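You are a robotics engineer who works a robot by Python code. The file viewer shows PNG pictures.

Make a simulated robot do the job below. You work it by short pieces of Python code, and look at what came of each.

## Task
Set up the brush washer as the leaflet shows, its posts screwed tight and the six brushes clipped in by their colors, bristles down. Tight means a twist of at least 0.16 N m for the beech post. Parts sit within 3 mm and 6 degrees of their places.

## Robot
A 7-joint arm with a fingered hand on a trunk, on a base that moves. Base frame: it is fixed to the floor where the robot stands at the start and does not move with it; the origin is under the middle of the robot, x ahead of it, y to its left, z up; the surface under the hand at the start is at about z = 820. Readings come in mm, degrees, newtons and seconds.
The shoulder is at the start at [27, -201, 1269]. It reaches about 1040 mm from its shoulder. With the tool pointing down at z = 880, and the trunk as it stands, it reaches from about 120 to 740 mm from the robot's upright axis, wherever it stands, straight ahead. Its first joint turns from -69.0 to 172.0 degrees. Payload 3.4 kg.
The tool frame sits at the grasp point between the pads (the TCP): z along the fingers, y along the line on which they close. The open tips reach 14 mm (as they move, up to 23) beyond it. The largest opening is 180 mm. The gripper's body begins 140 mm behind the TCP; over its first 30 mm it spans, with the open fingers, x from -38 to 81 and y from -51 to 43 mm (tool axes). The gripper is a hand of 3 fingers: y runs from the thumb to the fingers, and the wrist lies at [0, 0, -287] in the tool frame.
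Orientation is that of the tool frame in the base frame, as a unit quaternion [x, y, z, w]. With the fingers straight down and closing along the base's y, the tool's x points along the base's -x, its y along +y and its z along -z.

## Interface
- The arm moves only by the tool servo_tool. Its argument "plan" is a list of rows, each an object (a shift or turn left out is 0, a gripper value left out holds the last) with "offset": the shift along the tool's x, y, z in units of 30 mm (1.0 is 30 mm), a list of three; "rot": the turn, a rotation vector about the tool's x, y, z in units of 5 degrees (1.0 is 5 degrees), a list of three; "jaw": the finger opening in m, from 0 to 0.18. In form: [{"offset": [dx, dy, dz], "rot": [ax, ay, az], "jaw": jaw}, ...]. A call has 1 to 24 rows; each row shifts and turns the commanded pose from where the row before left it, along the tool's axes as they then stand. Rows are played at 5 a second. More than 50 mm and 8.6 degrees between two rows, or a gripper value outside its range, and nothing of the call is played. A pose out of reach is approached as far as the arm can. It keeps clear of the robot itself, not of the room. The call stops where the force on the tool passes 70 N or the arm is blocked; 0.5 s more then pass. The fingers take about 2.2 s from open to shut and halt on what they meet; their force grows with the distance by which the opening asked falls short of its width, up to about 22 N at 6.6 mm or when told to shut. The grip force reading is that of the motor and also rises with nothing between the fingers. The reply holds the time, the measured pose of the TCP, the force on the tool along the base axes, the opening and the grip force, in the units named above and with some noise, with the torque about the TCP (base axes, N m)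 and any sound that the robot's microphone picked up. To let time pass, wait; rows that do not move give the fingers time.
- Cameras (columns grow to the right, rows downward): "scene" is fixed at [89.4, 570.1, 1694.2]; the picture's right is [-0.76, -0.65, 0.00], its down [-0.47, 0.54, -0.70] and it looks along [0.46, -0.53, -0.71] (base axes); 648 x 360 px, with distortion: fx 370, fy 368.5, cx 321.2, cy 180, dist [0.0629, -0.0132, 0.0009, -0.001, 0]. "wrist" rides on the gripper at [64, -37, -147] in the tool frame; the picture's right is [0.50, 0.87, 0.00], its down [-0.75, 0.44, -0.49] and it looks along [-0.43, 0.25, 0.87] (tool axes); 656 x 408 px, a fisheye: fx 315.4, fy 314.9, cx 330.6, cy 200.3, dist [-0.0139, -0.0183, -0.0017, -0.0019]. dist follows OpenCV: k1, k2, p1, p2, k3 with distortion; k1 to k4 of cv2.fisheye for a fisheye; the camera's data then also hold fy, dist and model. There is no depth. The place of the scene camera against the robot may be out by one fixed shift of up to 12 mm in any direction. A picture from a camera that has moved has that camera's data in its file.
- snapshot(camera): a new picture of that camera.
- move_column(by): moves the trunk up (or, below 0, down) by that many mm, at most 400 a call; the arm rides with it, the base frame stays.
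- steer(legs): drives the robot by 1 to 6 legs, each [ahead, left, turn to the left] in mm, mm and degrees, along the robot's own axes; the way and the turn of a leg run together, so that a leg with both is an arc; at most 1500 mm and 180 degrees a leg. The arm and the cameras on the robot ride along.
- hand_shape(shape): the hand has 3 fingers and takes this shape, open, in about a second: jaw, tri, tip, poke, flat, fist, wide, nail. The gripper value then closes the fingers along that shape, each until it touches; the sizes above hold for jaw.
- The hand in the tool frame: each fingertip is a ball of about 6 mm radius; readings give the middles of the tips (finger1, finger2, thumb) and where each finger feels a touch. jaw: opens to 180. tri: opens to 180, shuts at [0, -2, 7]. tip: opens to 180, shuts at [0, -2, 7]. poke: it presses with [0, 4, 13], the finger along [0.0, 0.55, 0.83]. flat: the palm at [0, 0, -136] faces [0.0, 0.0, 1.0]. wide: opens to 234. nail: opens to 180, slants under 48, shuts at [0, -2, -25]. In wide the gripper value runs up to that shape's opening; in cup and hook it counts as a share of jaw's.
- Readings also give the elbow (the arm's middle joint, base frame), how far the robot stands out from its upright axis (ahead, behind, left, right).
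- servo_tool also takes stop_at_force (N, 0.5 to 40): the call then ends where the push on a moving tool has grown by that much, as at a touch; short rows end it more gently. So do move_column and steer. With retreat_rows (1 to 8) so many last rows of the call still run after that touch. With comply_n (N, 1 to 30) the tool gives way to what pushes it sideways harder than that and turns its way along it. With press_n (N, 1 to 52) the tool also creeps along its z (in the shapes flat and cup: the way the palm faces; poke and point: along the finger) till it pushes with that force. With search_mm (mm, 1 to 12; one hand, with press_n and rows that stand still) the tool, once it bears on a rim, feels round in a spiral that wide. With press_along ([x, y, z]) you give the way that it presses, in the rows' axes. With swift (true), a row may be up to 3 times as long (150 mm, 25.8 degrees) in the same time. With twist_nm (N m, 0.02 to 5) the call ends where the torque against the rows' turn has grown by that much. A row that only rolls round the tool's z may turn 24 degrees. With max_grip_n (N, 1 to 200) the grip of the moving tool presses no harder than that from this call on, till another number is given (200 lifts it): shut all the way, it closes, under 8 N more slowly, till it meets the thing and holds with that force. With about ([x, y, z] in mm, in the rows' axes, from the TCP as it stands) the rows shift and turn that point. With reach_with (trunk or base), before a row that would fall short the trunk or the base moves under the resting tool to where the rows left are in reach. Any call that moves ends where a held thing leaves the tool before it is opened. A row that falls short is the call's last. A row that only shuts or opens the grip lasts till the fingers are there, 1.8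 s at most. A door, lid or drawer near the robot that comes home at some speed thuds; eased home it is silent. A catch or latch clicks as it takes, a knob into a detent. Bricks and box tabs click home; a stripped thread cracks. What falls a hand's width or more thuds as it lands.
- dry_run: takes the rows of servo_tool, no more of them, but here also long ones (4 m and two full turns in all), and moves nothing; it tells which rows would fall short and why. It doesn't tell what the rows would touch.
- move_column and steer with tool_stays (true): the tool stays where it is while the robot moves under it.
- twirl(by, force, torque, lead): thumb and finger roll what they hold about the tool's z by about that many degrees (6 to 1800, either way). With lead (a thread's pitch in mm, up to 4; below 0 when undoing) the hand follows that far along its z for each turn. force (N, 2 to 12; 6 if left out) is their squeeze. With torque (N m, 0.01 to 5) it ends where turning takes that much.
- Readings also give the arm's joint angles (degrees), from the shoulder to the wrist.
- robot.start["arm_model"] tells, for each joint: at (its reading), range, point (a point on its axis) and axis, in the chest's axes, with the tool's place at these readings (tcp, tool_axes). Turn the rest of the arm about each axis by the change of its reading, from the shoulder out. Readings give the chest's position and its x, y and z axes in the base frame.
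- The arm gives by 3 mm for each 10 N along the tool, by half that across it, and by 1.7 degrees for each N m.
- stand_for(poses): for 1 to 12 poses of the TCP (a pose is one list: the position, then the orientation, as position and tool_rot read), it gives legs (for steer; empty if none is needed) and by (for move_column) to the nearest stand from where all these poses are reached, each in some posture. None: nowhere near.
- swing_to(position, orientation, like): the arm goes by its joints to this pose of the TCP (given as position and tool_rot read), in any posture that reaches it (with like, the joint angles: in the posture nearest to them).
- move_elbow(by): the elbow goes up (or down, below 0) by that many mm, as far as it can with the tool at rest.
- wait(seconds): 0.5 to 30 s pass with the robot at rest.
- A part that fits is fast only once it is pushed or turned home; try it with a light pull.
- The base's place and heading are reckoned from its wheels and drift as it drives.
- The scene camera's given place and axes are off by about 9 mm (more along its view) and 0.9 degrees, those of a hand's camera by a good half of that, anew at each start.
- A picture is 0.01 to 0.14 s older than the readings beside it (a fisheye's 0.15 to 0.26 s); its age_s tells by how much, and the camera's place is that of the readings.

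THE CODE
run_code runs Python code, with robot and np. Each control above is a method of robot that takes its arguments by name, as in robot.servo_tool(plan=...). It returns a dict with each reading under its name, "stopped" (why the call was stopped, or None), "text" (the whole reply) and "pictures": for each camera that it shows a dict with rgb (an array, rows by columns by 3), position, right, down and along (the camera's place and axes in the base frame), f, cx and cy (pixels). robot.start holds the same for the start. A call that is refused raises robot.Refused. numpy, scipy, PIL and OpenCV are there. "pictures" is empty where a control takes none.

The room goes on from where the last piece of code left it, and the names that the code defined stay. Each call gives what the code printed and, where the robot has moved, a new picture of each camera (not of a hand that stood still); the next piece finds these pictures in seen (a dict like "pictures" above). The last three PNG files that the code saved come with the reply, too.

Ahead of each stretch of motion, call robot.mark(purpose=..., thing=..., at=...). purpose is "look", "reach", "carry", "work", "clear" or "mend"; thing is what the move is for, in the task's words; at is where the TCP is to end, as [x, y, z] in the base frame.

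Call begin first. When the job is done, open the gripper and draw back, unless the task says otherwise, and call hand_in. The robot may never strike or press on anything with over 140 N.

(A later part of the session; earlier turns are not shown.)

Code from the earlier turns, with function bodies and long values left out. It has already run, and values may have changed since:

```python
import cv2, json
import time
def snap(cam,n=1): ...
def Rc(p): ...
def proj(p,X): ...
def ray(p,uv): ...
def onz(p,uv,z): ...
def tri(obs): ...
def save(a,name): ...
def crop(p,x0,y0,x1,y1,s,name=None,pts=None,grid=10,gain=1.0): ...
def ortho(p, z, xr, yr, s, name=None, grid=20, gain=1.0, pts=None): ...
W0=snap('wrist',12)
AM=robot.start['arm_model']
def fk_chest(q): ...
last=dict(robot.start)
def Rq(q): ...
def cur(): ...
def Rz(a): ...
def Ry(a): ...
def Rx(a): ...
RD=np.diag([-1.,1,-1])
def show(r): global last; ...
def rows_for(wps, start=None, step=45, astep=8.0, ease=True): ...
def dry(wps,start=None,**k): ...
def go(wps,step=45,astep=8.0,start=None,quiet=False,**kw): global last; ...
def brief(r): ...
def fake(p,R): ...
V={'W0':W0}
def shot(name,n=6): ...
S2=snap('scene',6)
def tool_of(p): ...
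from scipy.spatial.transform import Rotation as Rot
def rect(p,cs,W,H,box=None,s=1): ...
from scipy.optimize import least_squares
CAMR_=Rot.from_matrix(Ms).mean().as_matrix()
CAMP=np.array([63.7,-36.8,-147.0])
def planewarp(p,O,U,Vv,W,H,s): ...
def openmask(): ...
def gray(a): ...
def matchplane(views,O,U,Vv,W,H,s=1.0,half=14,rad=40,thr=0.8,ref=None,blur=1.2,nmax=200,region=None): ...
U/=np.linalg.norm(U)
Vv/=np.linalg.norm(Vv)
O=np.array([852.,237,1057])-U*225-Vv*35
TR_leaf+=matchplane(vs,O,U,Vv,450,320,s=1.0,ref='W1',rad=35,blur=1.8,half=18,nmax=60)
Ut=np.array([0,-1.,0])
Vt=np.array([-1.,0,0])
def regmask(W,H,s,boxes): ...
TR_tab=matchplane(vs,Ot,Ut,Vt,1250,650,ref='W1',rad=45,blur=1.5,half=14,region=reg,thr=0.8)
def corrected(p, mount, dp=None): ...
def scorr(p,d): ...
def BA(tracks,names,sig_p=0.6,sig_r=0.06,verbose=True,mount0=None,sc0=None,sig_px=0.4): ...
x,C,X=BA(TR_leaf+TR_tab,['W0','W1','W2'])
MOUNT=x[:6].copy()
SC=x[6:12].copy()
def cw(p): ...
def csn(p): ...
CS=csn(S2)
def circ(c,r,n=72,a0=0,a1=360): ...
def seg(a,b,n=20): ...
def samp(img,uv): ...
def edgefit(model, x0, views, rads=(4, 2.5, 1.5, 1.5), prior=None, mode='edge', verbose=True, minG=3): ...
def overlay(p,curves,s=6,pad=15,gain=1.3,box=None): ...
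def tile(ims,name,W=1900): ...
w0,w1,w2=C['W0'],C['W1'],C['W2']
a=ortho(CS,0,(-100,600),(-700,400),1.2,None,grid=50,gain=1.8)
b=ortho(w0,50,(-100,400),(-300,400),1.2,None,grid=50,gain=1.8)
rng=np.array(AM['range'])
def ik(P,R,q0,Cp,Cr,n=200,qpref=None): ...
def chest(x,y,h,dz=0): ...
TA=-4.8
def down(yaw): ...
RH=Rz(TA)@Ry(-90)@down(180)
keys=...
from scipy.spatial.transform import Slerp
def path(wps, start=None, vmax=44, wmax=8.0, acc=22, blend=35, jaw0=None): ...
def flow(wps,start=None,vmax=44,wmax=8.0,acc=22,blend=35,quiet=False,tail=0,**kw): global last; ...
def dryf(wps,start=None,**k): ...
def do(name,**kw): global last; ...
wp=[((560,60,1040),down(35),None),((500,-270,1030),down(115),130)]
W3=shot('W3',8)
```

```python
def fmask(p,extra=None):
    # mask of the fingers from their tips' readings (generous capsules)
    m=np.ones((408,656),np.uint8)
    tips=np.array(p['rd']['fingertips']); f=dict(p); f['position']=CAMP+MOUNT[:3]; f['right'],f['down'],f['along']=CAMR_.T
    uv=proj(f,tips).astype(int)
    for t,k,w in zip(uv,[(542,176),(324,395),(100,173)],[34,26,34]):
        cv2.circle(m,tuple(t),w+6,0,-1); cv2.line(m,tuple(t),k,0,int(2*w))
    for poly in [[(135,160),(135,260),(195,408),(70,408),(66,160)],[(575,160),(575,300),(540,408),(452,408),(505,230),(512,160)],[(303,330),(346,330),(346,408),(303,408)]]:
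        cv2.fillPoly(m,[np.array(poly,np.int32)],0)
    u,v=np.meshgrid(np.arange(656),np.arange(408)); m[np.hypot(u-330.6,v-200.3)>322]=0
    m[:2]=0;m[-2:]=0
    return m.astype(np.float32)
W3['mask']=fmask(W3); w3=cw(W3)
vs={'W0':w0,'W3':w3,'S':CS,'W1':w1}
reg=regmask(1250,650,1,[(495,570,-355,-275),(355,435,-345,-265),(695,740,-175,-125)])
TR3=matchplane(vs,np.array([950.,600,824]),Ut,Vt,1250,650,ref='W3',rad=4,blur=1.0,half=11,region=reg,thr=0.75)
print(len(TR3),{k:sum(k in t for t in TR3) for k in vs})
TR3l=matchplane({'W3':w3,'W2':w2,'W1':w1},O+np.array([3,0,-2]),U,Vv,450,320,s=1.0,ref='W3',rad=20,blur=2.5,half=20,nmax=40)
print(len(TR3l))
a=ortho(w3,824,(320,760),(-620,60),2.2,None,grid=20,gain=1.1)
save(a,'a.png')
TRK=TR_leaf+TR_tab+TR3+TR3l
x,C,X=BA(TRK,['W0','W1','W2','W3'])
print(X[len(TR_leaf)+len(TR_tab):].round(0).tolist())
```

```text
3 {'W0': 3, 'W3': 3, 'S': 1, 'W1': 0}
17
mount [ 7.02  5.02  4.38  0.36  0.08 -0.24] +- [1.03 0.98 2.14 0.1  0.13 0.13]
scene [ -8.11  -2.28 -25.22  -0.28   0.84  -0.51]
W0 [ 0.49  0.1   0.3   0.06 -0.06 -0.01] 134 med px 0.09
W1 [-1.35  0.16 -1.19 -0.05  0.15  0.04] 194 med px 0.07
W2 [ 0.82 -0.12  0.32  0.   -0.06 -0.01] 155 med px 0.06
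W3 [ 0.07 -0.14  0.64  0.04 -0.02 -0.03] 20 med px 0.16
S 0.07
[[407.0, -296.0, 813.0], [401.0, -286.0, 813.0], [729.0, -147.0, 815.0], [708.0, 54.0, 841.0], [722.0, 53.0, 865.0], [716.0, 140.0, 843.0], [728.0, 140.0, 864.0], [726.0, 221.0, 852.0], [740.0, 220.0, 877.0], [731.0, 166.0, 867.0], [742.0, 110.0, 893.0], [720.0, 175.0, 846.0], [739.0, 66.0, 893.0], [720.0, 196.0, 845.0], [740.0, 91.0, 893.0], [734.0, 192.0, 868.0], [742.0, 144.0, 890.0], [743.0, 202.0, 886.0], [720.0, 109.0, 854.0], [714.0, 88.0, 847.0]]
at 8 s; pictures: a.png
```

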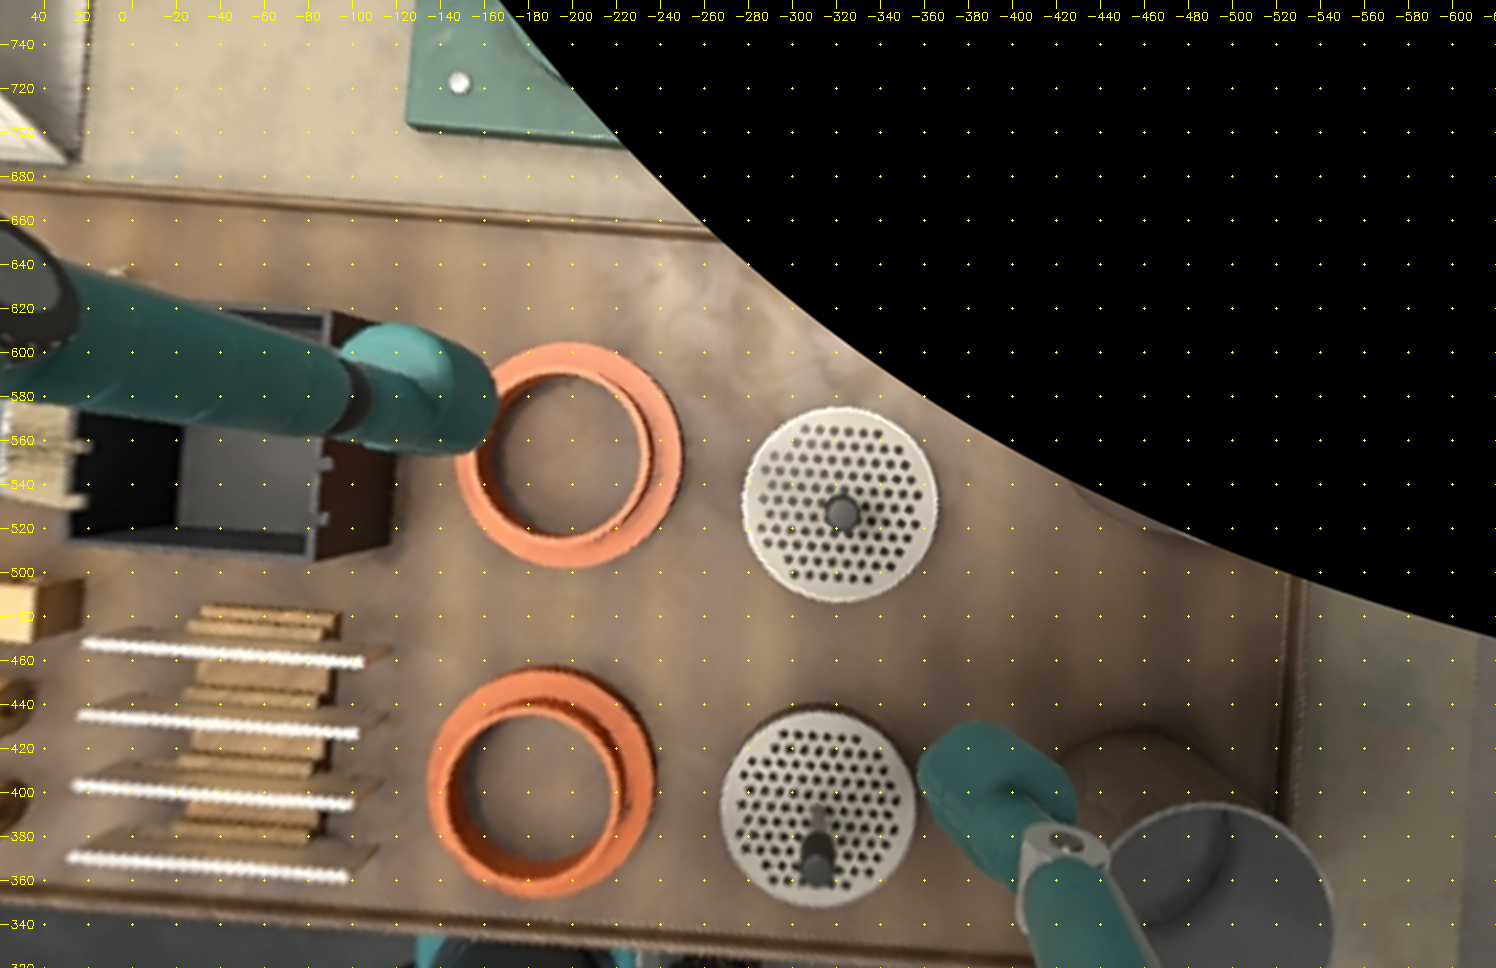

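```python
def cfit(p,c,r,a0=0,a1=360,fixr=False,mode='edge',rads=(3,2,1.2)):
    x=edgefit(lambda x,p:[(circ((x[0],x[1],c[2]),x[2],72,a0,a1),mode)],[c[0],c[1],r],[p],rads=rads,prior=[50,50,0.01 if fixr else 5],verbose=False)
    return x,proj(p,[x[0],x[1],c[2]])[0]
TRm=[];ims=[]
for name,c0,r0,z,md in [('sieveA',(531,-320),44,824,'edge'),('sieveB',(395,-309),44,824,'edge')]:
    t={}
    for k,p,c in (('W0',w0,(c0[0]+1,c0[1]+1)),('W3',w3,(c0[0]-1,c0[1]-2)),('S',CS,(c0[0]+2,c0[1]-3))):
        xx,uv=cfit(p,(c[0],c[1],z),r0); t[k]=uv; print(name,k,xx.round(1)); ims.append(overlay(p,[circ((xx[0],xx[1],z),xx[2])],s=5,pad=6))
    TRm.append(t)
tile(ims,'a.png')
tile([crop(W3,150,190,300,300,7),crop(W0,300,50,460,190,5.2),crop(S2,320,175,400,250,9)],'b.png')
```

```text
sieveA W0 [ 534.1 -320.    43.6]
sieveA W3 [ 530.8 -321.6   44.3]
sieveA S [ 534.4 -323.5   42.8]
sieveB W0 [ 396.9 -308.3   43.5]
sieveB W3 [ 392.4 -311.7   44.2]
sieveB S [ 398.  -312.    42.8]
at 8 s; pictures: a.png, b.png
```

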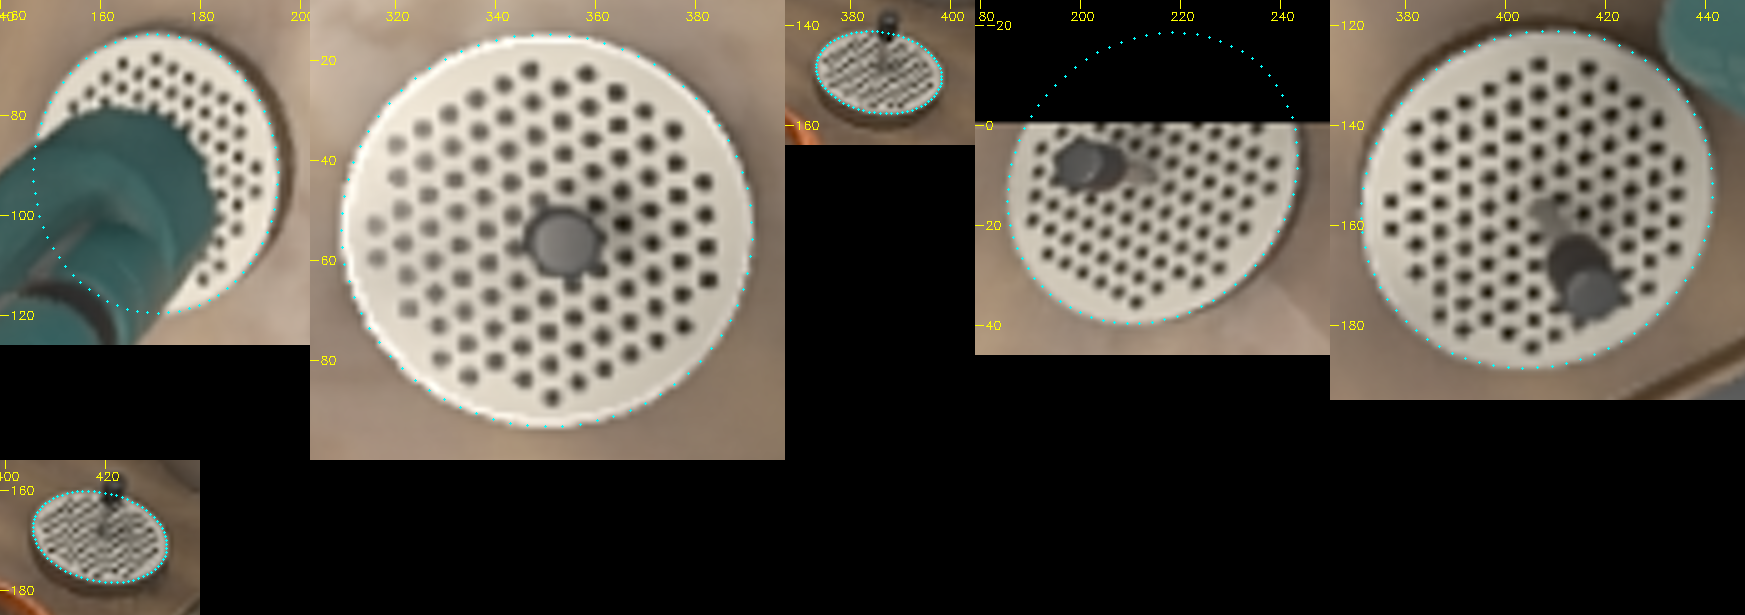

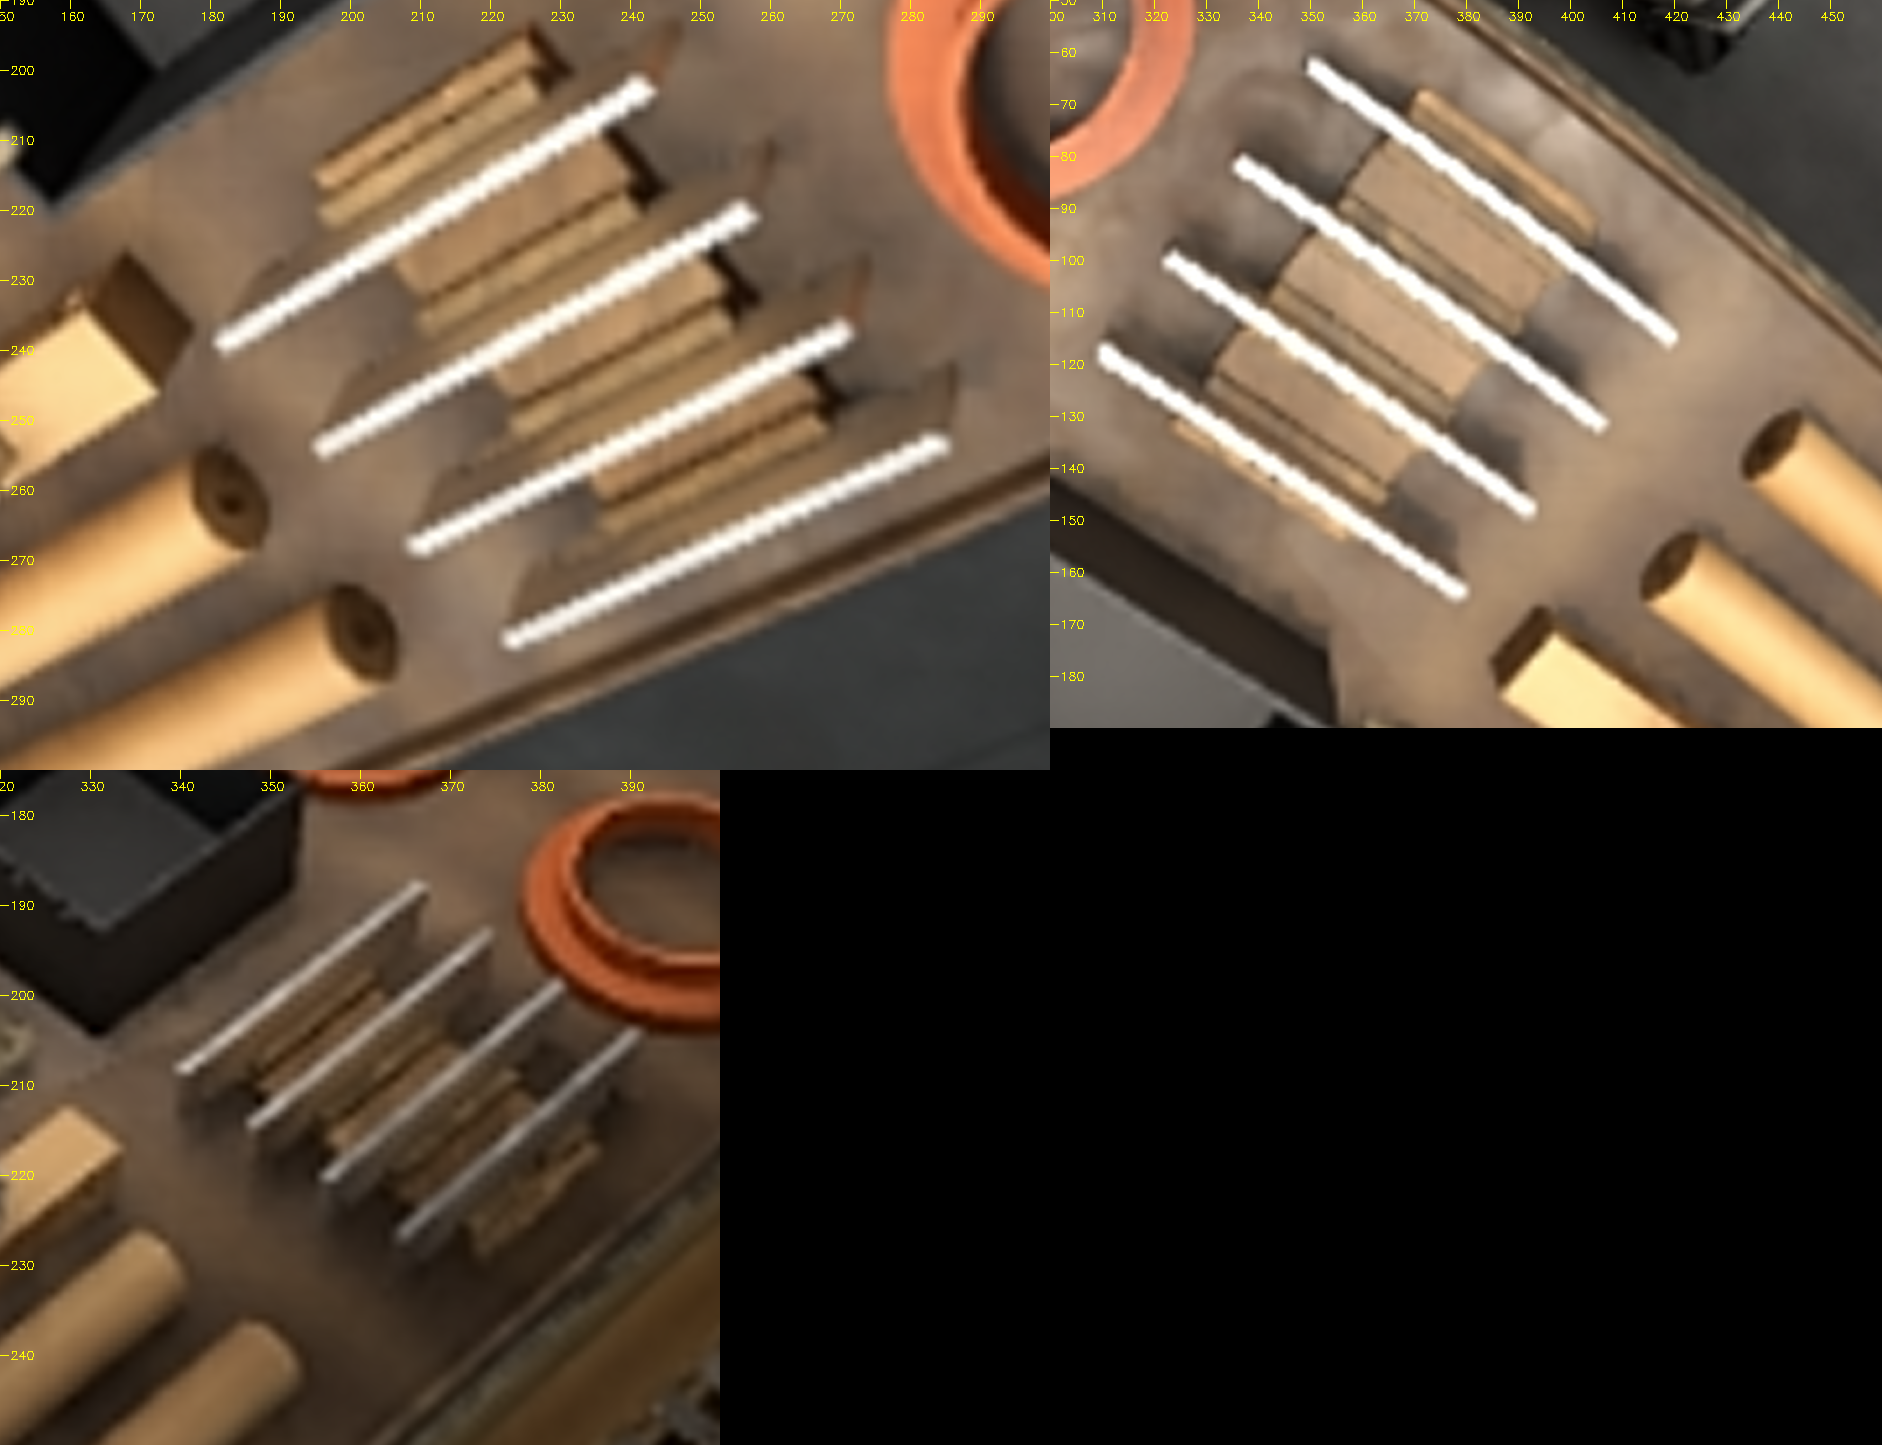

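```python
A_=np.array
sl3=[((243.1,202.6),(181.1,239.4)),((257.9,220.1),(195.1,254.3)),((271.6,236.9),(208.4,268.1)),((285.3,253.1),(221.9,281.6))]
sl0=[((309.6,117.5),(379.8,164.2)),((322.3,99.6),(393.1,148.3)),((336,81.2),(406.7,131.9)),((349.8,62.3),(420,115.4))]
slS=[((367.1,187.7),(339.9,208.4)),((374.4,193),(347.7,214.7)),(None,(355.9,220.7)),((390.9,204.2),(364.3,227.2))]
TRs=[]
for i in range(4):
    for j in range(2):
        t={'W3':A_(sl3[i][j]),'W0':A_(sl0[i][j])}
        if slS[i][j]: t['S']=A_(slS[i][j])
        TRs.append(t)
TRs.append({'W3':A_([417.8,174.]),'W0':A_([199.4,7.8])})
TRs.append(TR3[2])
TRK=TR_leaf+TR_tab+TR3l+(TRm+TRs)*2
x,C,X=BA(TRK,['W0','W1','W2','W3'])
print(X[-12:].round(1))
for t,Xi in zip((TRm+TRs),X[-12:]): print({k:(proj(C[k],Xi)[0]-t[k]).round(1).tolist() for k in t})
```

```text
mount [ 4.94  0.27  5.53  0.18  0.04 -0.19] +- [0.98 0.73 2.06 0.08 0.11 0.13]
scene [ -8.1  -10.67 -30.09  -0.1    0.52  -0.5 ]
W0 [ 0.25  0.01  0.71  0.04 -0.06  0.05] 155 med px 0.1
W1 [-1.23  0.28 -1.11 -0.05  0.13  0.07] 194 med px 0.07
W2 [ 0.86 -0.24  0.48  0.02 -0.06 -0.04] 155 med px 0.06
W3 [ 0.13 -0.03 -0.01  0.02  0.   -0.08] 41 med px 0.2
S 0.07
[[ 534.  -322.1  824.5]
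 [ 395.4 -311.9  823. ]
 [ 467.1 -117.3  844.2]
 [ 477.     1.5  845.5]
 [ 437.1 -114.9  843.6]
 [ 446.5    4.4  844.7]
 [ 406.7 -112.   843. ]
 [ 416.4    7.   844.3]
 [ 375.8 -109.7  843.5]
 [ 386.2    9.1  844.6]
 [ 395.1 -312.1  873.7]
 [ 725.5 -149.7  824. ]]
{'W0': [0.2, 1.2], 'W3': [0.2, 0.1], 'S': [-0.7, 0.2]}
{'W0': [-0.0, 0.1], 'W3': [0.1, 0.0], 'S': [0.2, 0.5]}
{'W3': [0.1, 0.0], 'W0': [0.0, 0.0], 'S': [-0.4, -0.1]}
{'W3': [0.3, 0.1], 'W0': [-0.2, 0.6], 'S': [-0.0, 0.1]}
{'W3': [-0.3, -0.0], 'W0': [-0.0, -0.2], 'S': [0.1, -0.0]}
{'W3': [0.2, 0.0], 'W0': [0.0, 0.1], 'S': [-0.0, -0.0]}
{'W3': [-0.3, -0.0], 'W0': [-0.1, -0.2]}
{'W3': [0.3, 0.1], 'W0': [-0.1, 0.1], 'S': [-0.2, 0.2]}
{'W3': [-0.5, -0.0], 'W0': [-0.1, -0.2], 'S': [0.0, -0.0]}
{'W3': [-0.1, -0.0], 'W0': [0.0, -0.1], 'S': [-0.2, -0.2]}
{'W3': [-0.1, -0.0], 'W0': [-0.1, -0.1]}
{'W3': [0.3, 0.1], 'W0': [0.0, 1.2], 'S': [-0.4, -0.3]}
at 8 s; pictures: none, as the robot has not moved
```

```python
MOUNT=x[:6].copy(); SC=x[6:12].copy(); C0=C; CS=csn(S2); w0,w1,w2,w3=[C[k] for k in ('W0','W1','W2','W3')]
robot.mark(purpose='reach',thing='cup',at=[539,-452,1029])
r=do('steer',legs=[[70.8,-143.4,-4.4]]); print(r['text'])
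time.sleep(0.5)
W4=shot('W4',8); S4=snap('scene',8); W4['mask']=fmask(W4)
w4=cw(W4)
ortho(w4,824,(300,760),(-640,40),2.2,'a.png',grid=20,gain=1.1)
ortho(csn(S4),50,(-100,500),(-700,200),1.5,'b.png',grid=50,gain=1.8)
```

```text
t 10.0 stopped: None | pos [541.5, -449.7, 1030.3] z [ 0.002 -0.001 -1.   ] y [-0.933 -0.359 -0.001] F [0.0, -0.7, 0.6] T [0.06, -0.01, -0.01] open 128.6 gf 0.1
   q [96.1, 59.9, -87.2, 100.3, -86.9, 96.4, 15.5] tips [[62.0, 34.7, 6.1], [-61.8, 34.6, 7.1], [0.2, -71.0, 7.4]]
time_s: 10.0
position: [541.5, -449.7, 1030.3]
tool_rot: [0.824, -0.566, 0.001, 0.0]
force: [0.0, -0.7, 0.6]
wrist_torque: [0.06, -0.01, -0.01]
opening: 128.6
gripper_force: 0.1
shape: jaw
fingertips: [[62.0, 34.7, 6.1], [-61.8, 34.6, 7.1], [0.2, -71.0, 7.4]]
joint angles: [96.1, 59.9, -87.2, 100.3, -86.9, 96.4, 15.5]
elbow: [277.0, -684.9, 1282.4]
trunk travel left (down, up): [-368.0, 174.0]
robot x, y, heading: [64.1, -142.3, -3.8]
stands out: [590.0, 283.0, 270.0, 599.0]
chest position: [76.7, -152.9, 1261.3]
chest axes: [[0.997, -0.0717, -0.0298], [0.0719, 0.9974, 0.0056], [0.0293, -0.0077, 0.9995]]
at 10 s; pictures: scene, wrist, a.png, b.png
```

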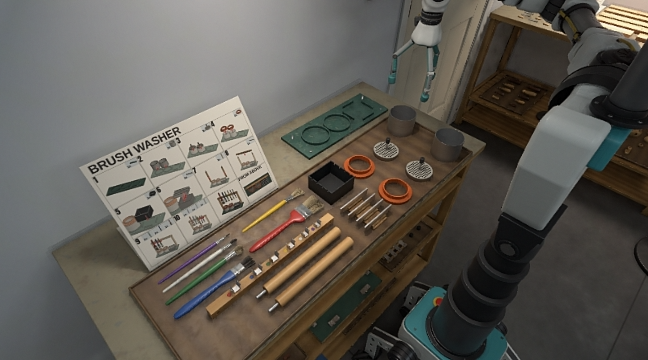

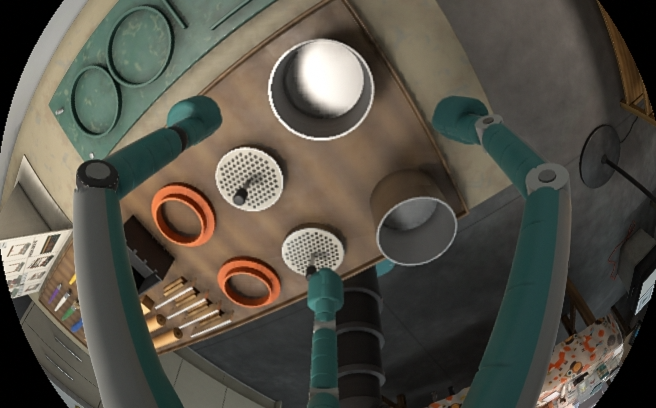

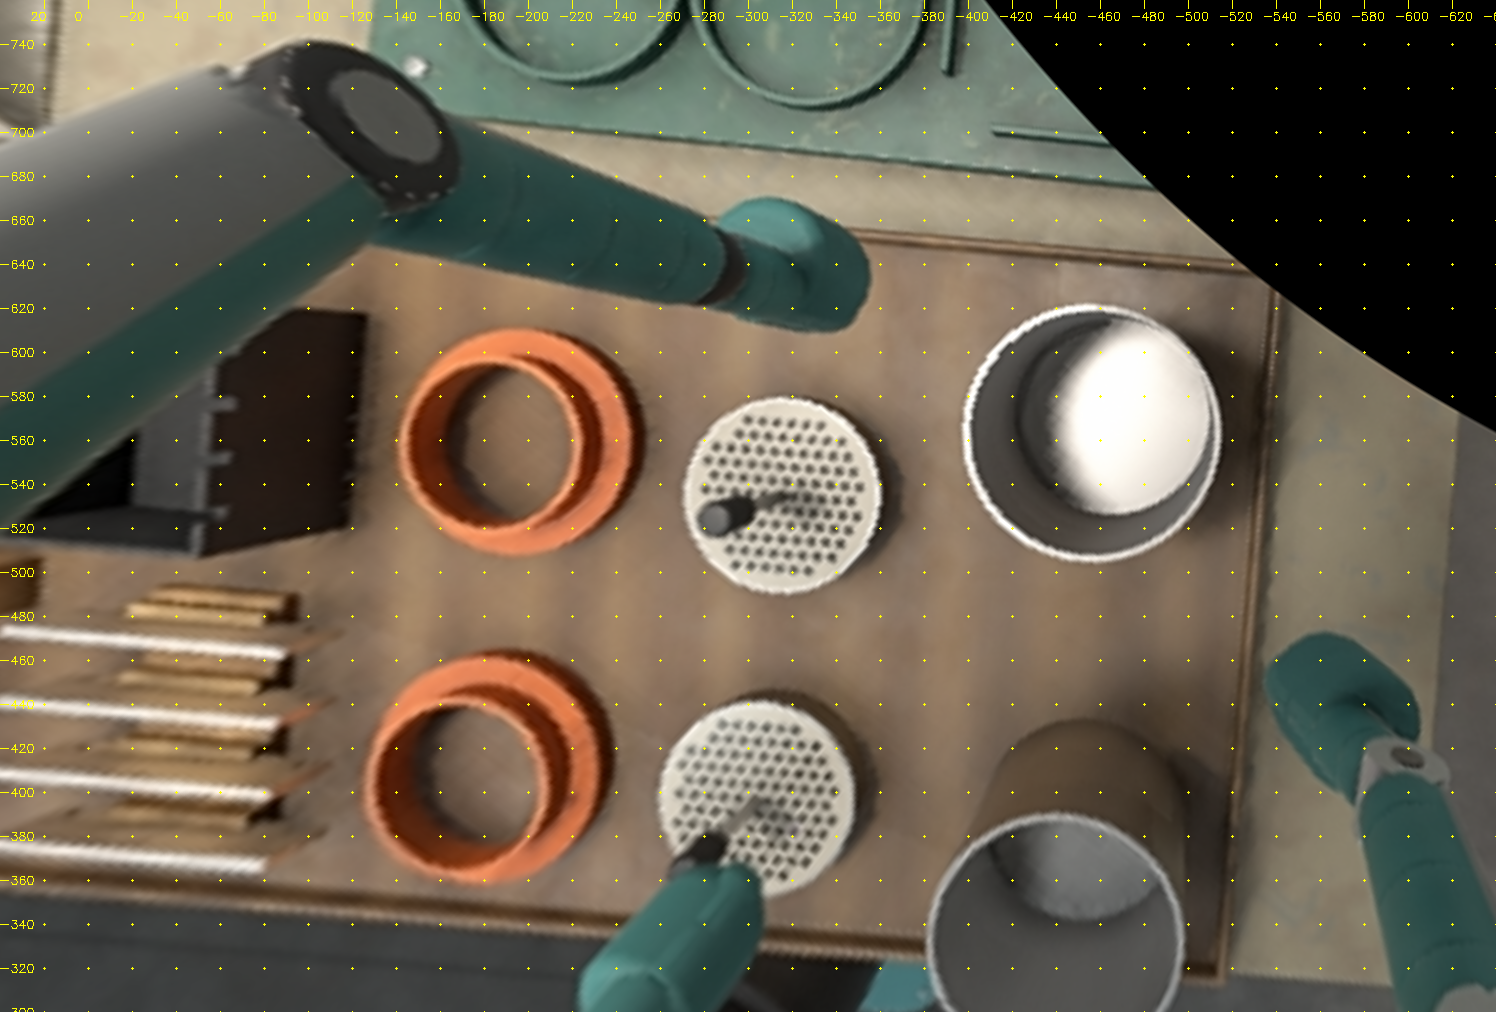

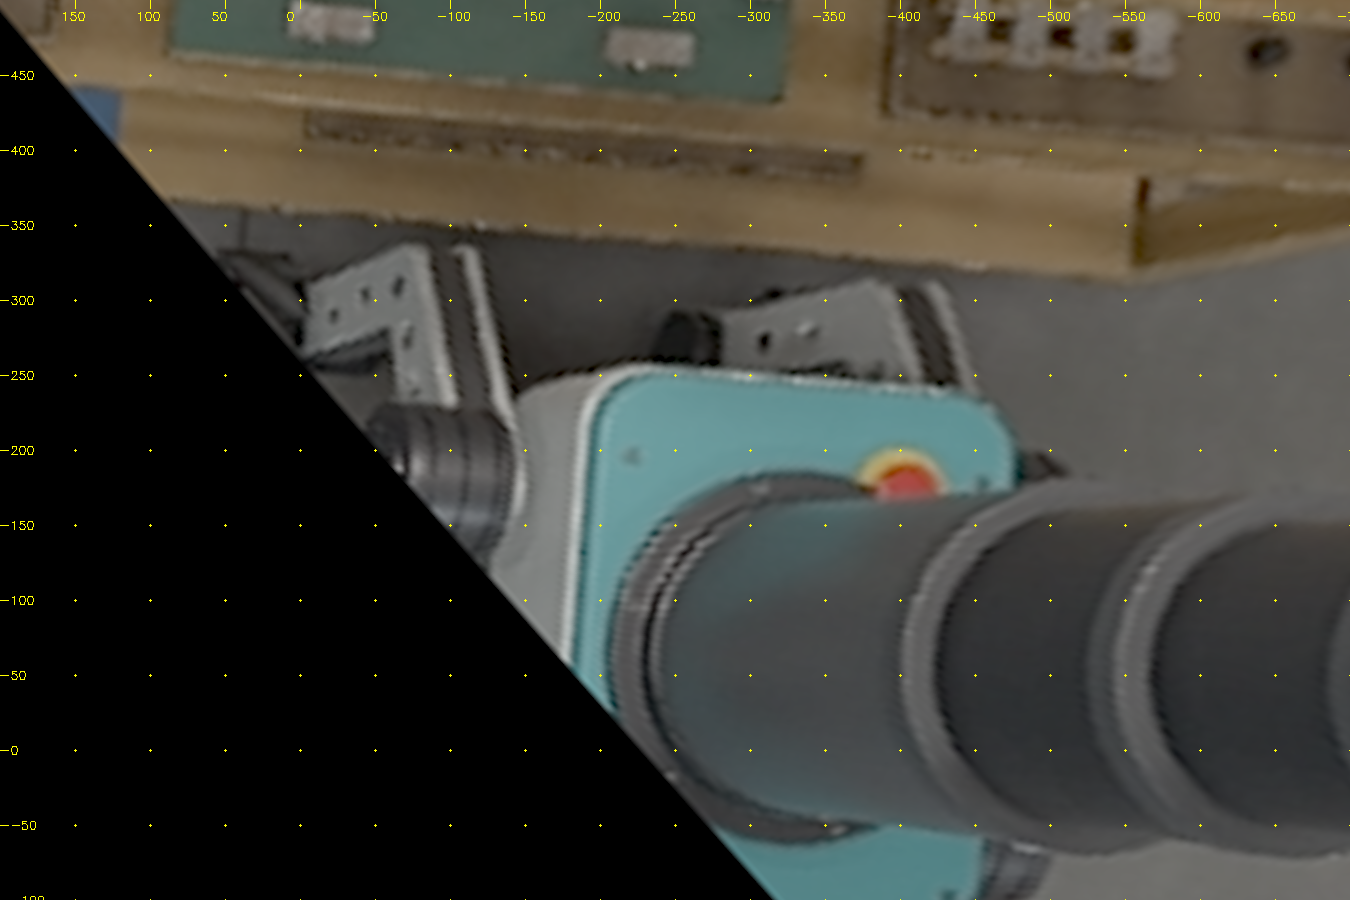

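```python
STAND={'W0':0,'W1':0,'W2':0,'W3':0,'W4':1}
def standT(d):  # odometry frame of that stand -> world (frame of stand 0), turned about the plate's middle
    c=np.array([600.,-300,0]); R=Rz(d[2]); return R,c+np.array([d[0],d[1],0])-R@c
def corrected(p,mount,dp=None,so=None):
    raw=p.get('raw',p); t,R=tool_of(raw)
    if dp is not None:
        t=t+dp[:3]; R=Rot.from_rotvec(np.radians(dp[3:])).as_matrix()@R
    if so is not None:
        Rs,ts=standT(so); t=Rs@t+ts; R=Rs@R
    M=R@Rot.from_rotvec(np.radians(mount[3:])).as_matrix()@CAMR_
    q=dict(raw); q['raw']=raw; q['position']=t+R@(CAMP+mount[:3]); q['right'],q['down'],q['along']=M.T; q['T']=(t,R)
    return q
SO={0:np.zeros(3),1:np.zeros(3)}; DP={}
def BA(tracks,names,sig_p=0.6,sig_r=0.06,verbose=True,sig_px=0.4,commit=True,cs=(4,2,1,0.6,0.6)):
    global MOUNT,SC,CS
    n=len(names); st=sorted({STAND[k] for k in names}-{0}); o=12+6*n
    def so(x,s): return None if s==0 else x[o+3*st.index(s):o+3*st.index(s)+3]
    def cams(x):
        C={k:corrected(V[k],x[:6],x[12+6*i:18+6*i],so(x,STAND[k])) for i,k in enumerate(names)}; C['S']=scorr(S2,x[6:12]); return C
    x=np.r_[MOUNT,SC,np.concatenate([DP.get(k,np.zeros(6)) for k in names]),np.concatenate([SO[s] for s in st]) if st else []]
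    keys=names+['S']
    tracks=[t for t in tracks if sum(k in t for k in keys)>1]
    idx={k:[i for i,t in enumerate(tracks) if k in t] for k in keys}
    keys=[k for k in keys if idx[k]]
    uv={k:np.array([tracks[i][k] for i in idx[k]]) for k in keys}
    C=cams(x); rl={k:ray(C[k],uv[k])@Rc(C[k]) for k in keys}
    w0_={k:np.array([tracks[i].get('w',1.) for i in idx[k]]) for k in keys}
    wt={k:w0_[k].copy() for k in keys}
    def pts(C):
        A=np.zeros((len(tracks),3,3)); b=np.zeros((len(tracks),3))
        rs={k:rl[k]@Rc(C[k]).T for k in keys}; X=None
        for it in range(2):
            A[:]=np.eye(3)*1e-12; b[:]=0
            for k in rs:
                r=rs[k]; w=wt[k]*(1 if X is None else (500/np.linalg.norm(X[idx[k]]-C[k]['position'],axis=1))**2)
                M=(np.eye(3)-r[:,:,None]*r[:,None,:])*np.reshape(w,(-1,1,1)); A[idx[k]]+=M; b[idx[k]]+=M@C[k]['position']
            X=np.linalg.solve(A,b[:,:,None])[:,:,0]
        return X
    def errs(x):
        C=cams(x); X=pts(C); return {k:proj(C[k],X[idx[k]])-uv[k] for k in keys},X
    pri=np.r_[[3,3,3,.35,.35,.35],[12,12,12,.8,.8,.8],np.tile([sig_p]*3+[sig_r]*3,n),np.tile([15,15,1.5],len(st))]
    def f(x):
        e,_=errs(x); return np.r_[np.concatenate([(e[k]*np.sqrt(wt[k])[:,None]).ravel() for k in e])/sig_px,x/pri]
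    for it,c in enumerate(cs):
        e,_=errs(x)
        for k in e:
            cc=c if (it>0 or k in DP or k=='S') else 20
            wt[k]=w0_[k]/(1+(np.linalg.norm(e[k],axis=1)/cc)**2)**2+1e-6
        s=least_squares(f,x,method='lm',max_nfev=15*len(x)); x=s.x
    e,X=errs(x); cov=np.linalg.inv(s.jac.T@s.jac); sd=np.sqrt(np.diag(cov))
    if verbose:
        print('mount',x[:6].round(2),'+-',sd[:6].round(2)); print('scene',x[6:12].round(2))
        for i,k in enumerate(names): print(k,x[12+6*i:18+6*i].round(2),len(idx[k]),'med px',np.median(np.linalg.norm(e[k],axis=1)).round(2) if k in e else None)
        for s_ in st: print('stand',s_,so(x,s_).round(2),'+-',so(sd,s_).round(2))
    C=cams(x)
    if commit:
        MOUNT=x[:6].copy(); SC=x[6:12].copy(); CS=C['S']
        for i,k in enumerate(names): DP[k]=x[12+6*i:18+6*i].copy()
        for s_ in st: SO[s_]=so(x,s_).copy()
    return x,C,X,tracks
def cv_(k): return corrected(V[k],MOUNT,DP.get(k),SO[STAND[k]] if STAND[k] else None)
for i,k in enumerate(['W0','W1','W2','W3']): DP[k]=x[12+6*i:18+6*i].copy()
w4=cv_('W4')
ims=[];TRc={}
def ctrack(name,z,r,guess,mode='edge',s=4,rads=(3,2,1.2)):
    t=TRc.setdefault(name,{})
    for k,c in guess.items():
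        p=CS if k=='S' else cv_(k)
        xx,uv=cfit(p,(c[0],c[1],z),r,mode=mode,rads=rads); t[k]=uv; print(name,k,xx.round(1)); ims.append(overlay(p,[circ((xx[0],xx[1],z),xx[2])],s=s if k!='S' else 7,pad=6))
for nm,t in zip(('sieveA','sieveB'),TRm): TRc[nm]=dict(t)
TRc['sieveA'].pop('W0')
ctrack('sieveA',824,44,{'W4':(535,-315.5)}); ctrack('sieveB',824,44,{'W4':(397.5,-304)})
for k,p in (('W0',w0),('W3',w3),('W4',w4),('S',CS)):
    pass
print('collarA',tri([(w0,[233,139.5]),(w3,[247,102]),(CS,[359.5,163])]))
print('collarB',tri([(w0,[289.5,52.5]),(w3,[317,203]),(CS,[395.5,187.3])]))
print('cupA',tri([(w0,[78.5,87]),(CS,[402.5,112])]), onz(w4,[321.5,89.5],898))
print('cupB',tri([(w3,[533,121]),(CS,[449.2,136.2])]), onz(w4,[416.5,231],898))
tile(ims,'a.png')
```

```text
sieveA W4 [ 535.1 -315.4   44.6]
sieveB W4 [ 397.  -303.9   44.2]
collarA (array([ 555.42223074, -200.29663172,  831.88281129]), [array([-1.4,  1.5]), array([2.1, 1.7]), array([-0.4,  0.4])])
collarB (array([ 406.17357145, -185.82579876,  830.09043288]), [array([-2. ,  0.9]), array([0.2, 1.4]), array([-0. ,  0.6])])
cupA (array([ 560.96740834, -458.6973489 ,  893.26015445]), [array([-0.3,  0.9]), array([0.3, 0.2])]) [[ 571.33515757 -466.81104595  898.        ]]
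cupB (array([ 379.9514666 , -459.36517855,  880.1212483 ]), [array([-0.1, -0. ]), array([ 0., -0.])]) [[ 392.40469081 -453.26701539  898.        ]]
at 10 s; pictures: a.png
```

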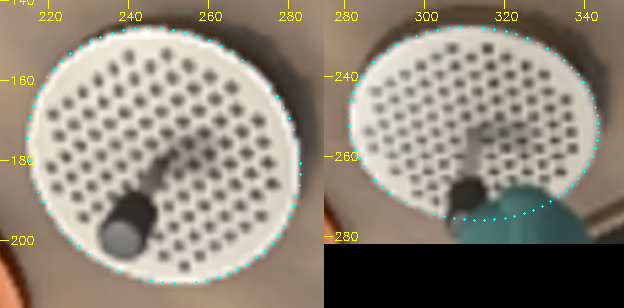

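```python
ims=[]
def g(k,uv,z): return onz(CS if k=='S' else cv_(k),uv,z)[0][:2]
ctrack('cupA',892,46,{'W0':g('W0',[78.5,87],892),'W4':g('W4',[321.5,89.5],892),'S':g('S',[402.5,112],892)},mode='ridge',s=3)
ctrack('cupB',892,46,{'W3':g('W3',[533,120],892),'W4':g('W4',[416.5,231],892),'S':g('S',[449.2,136.2],892)},mode='ridge',s=3)
ctrack('colA',834,37,{'W0':g('W0',[233,140.5],834),'W3':g('W3',[247,103],834),'W4':g('W4',[179,217.5],834),'S':g('S',[359.5,163],834)},mode='ridge',s=3)
ctrack('colB',834,37,{'W0':g('W0',[289,52.5],834),'W3':g('W3',[317.3,205],834),'W4':g('W4',[246,285.5],834),'S':g('S',[395.5,187.3],834)},mode='ridge',s=3)
ctrack('ring1',828,50,{'W0':g('W0',[182,232.5],828),'W1':g('W1',[95,121],828),'W4':g('W4',[95,100],828)},mode='ridge',s=3)
ctrack('ring2',828,50,{'W1':g('W1',[59,94],828),'W4':g('W4',[139.5,45.5],828)},mode='ridge',s=3)
tile(ims,'a.png')
tile([crop(W4,30,0,260,170,6,gain=1.2),crop(W4,130,260,240,345,5)],'b.png')
```

```text
cupA W0 [ 563.3 -465.2   46.5]
cupA W4 [ 570.7 -465.    45.9]
cupA S [ 562.7 -461.3   48.3]
cupB W3 [ 383.3 -454.9   46.2]
cupB W4 [ 384.4 -451.5   45.9]
cupB S [ 376.  -447.1   47.4]
colA W0 [ 555.6 -199.4   38. ]
colA W3 [ 556.7 -198.3   37.8]
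colA W4 [ 563.3 -199.6   37.8]
colA S [ 556.6 -202.    38. ]
colB W0 [ 405.6 -184.5   37.9]
colB W3 [ 406.1 -184.5   38.2]
colB W4 [ 416.9 -183.9   37.3]
colB S [ 407.  -186.7   38.1]
ring1 W0 [ 770.8 -226.2   50.6]
ring1 W1 [ 757.9 -217.8   49.1]
ring1 W4 [ 767.6 -231.5   48.8]
ring2 W1 [ 753.5 -329.8   55.9]
ring2 W4 [ 757.1 -336.6   48.9]
at 10 s; pictures: a.png, b.png
```

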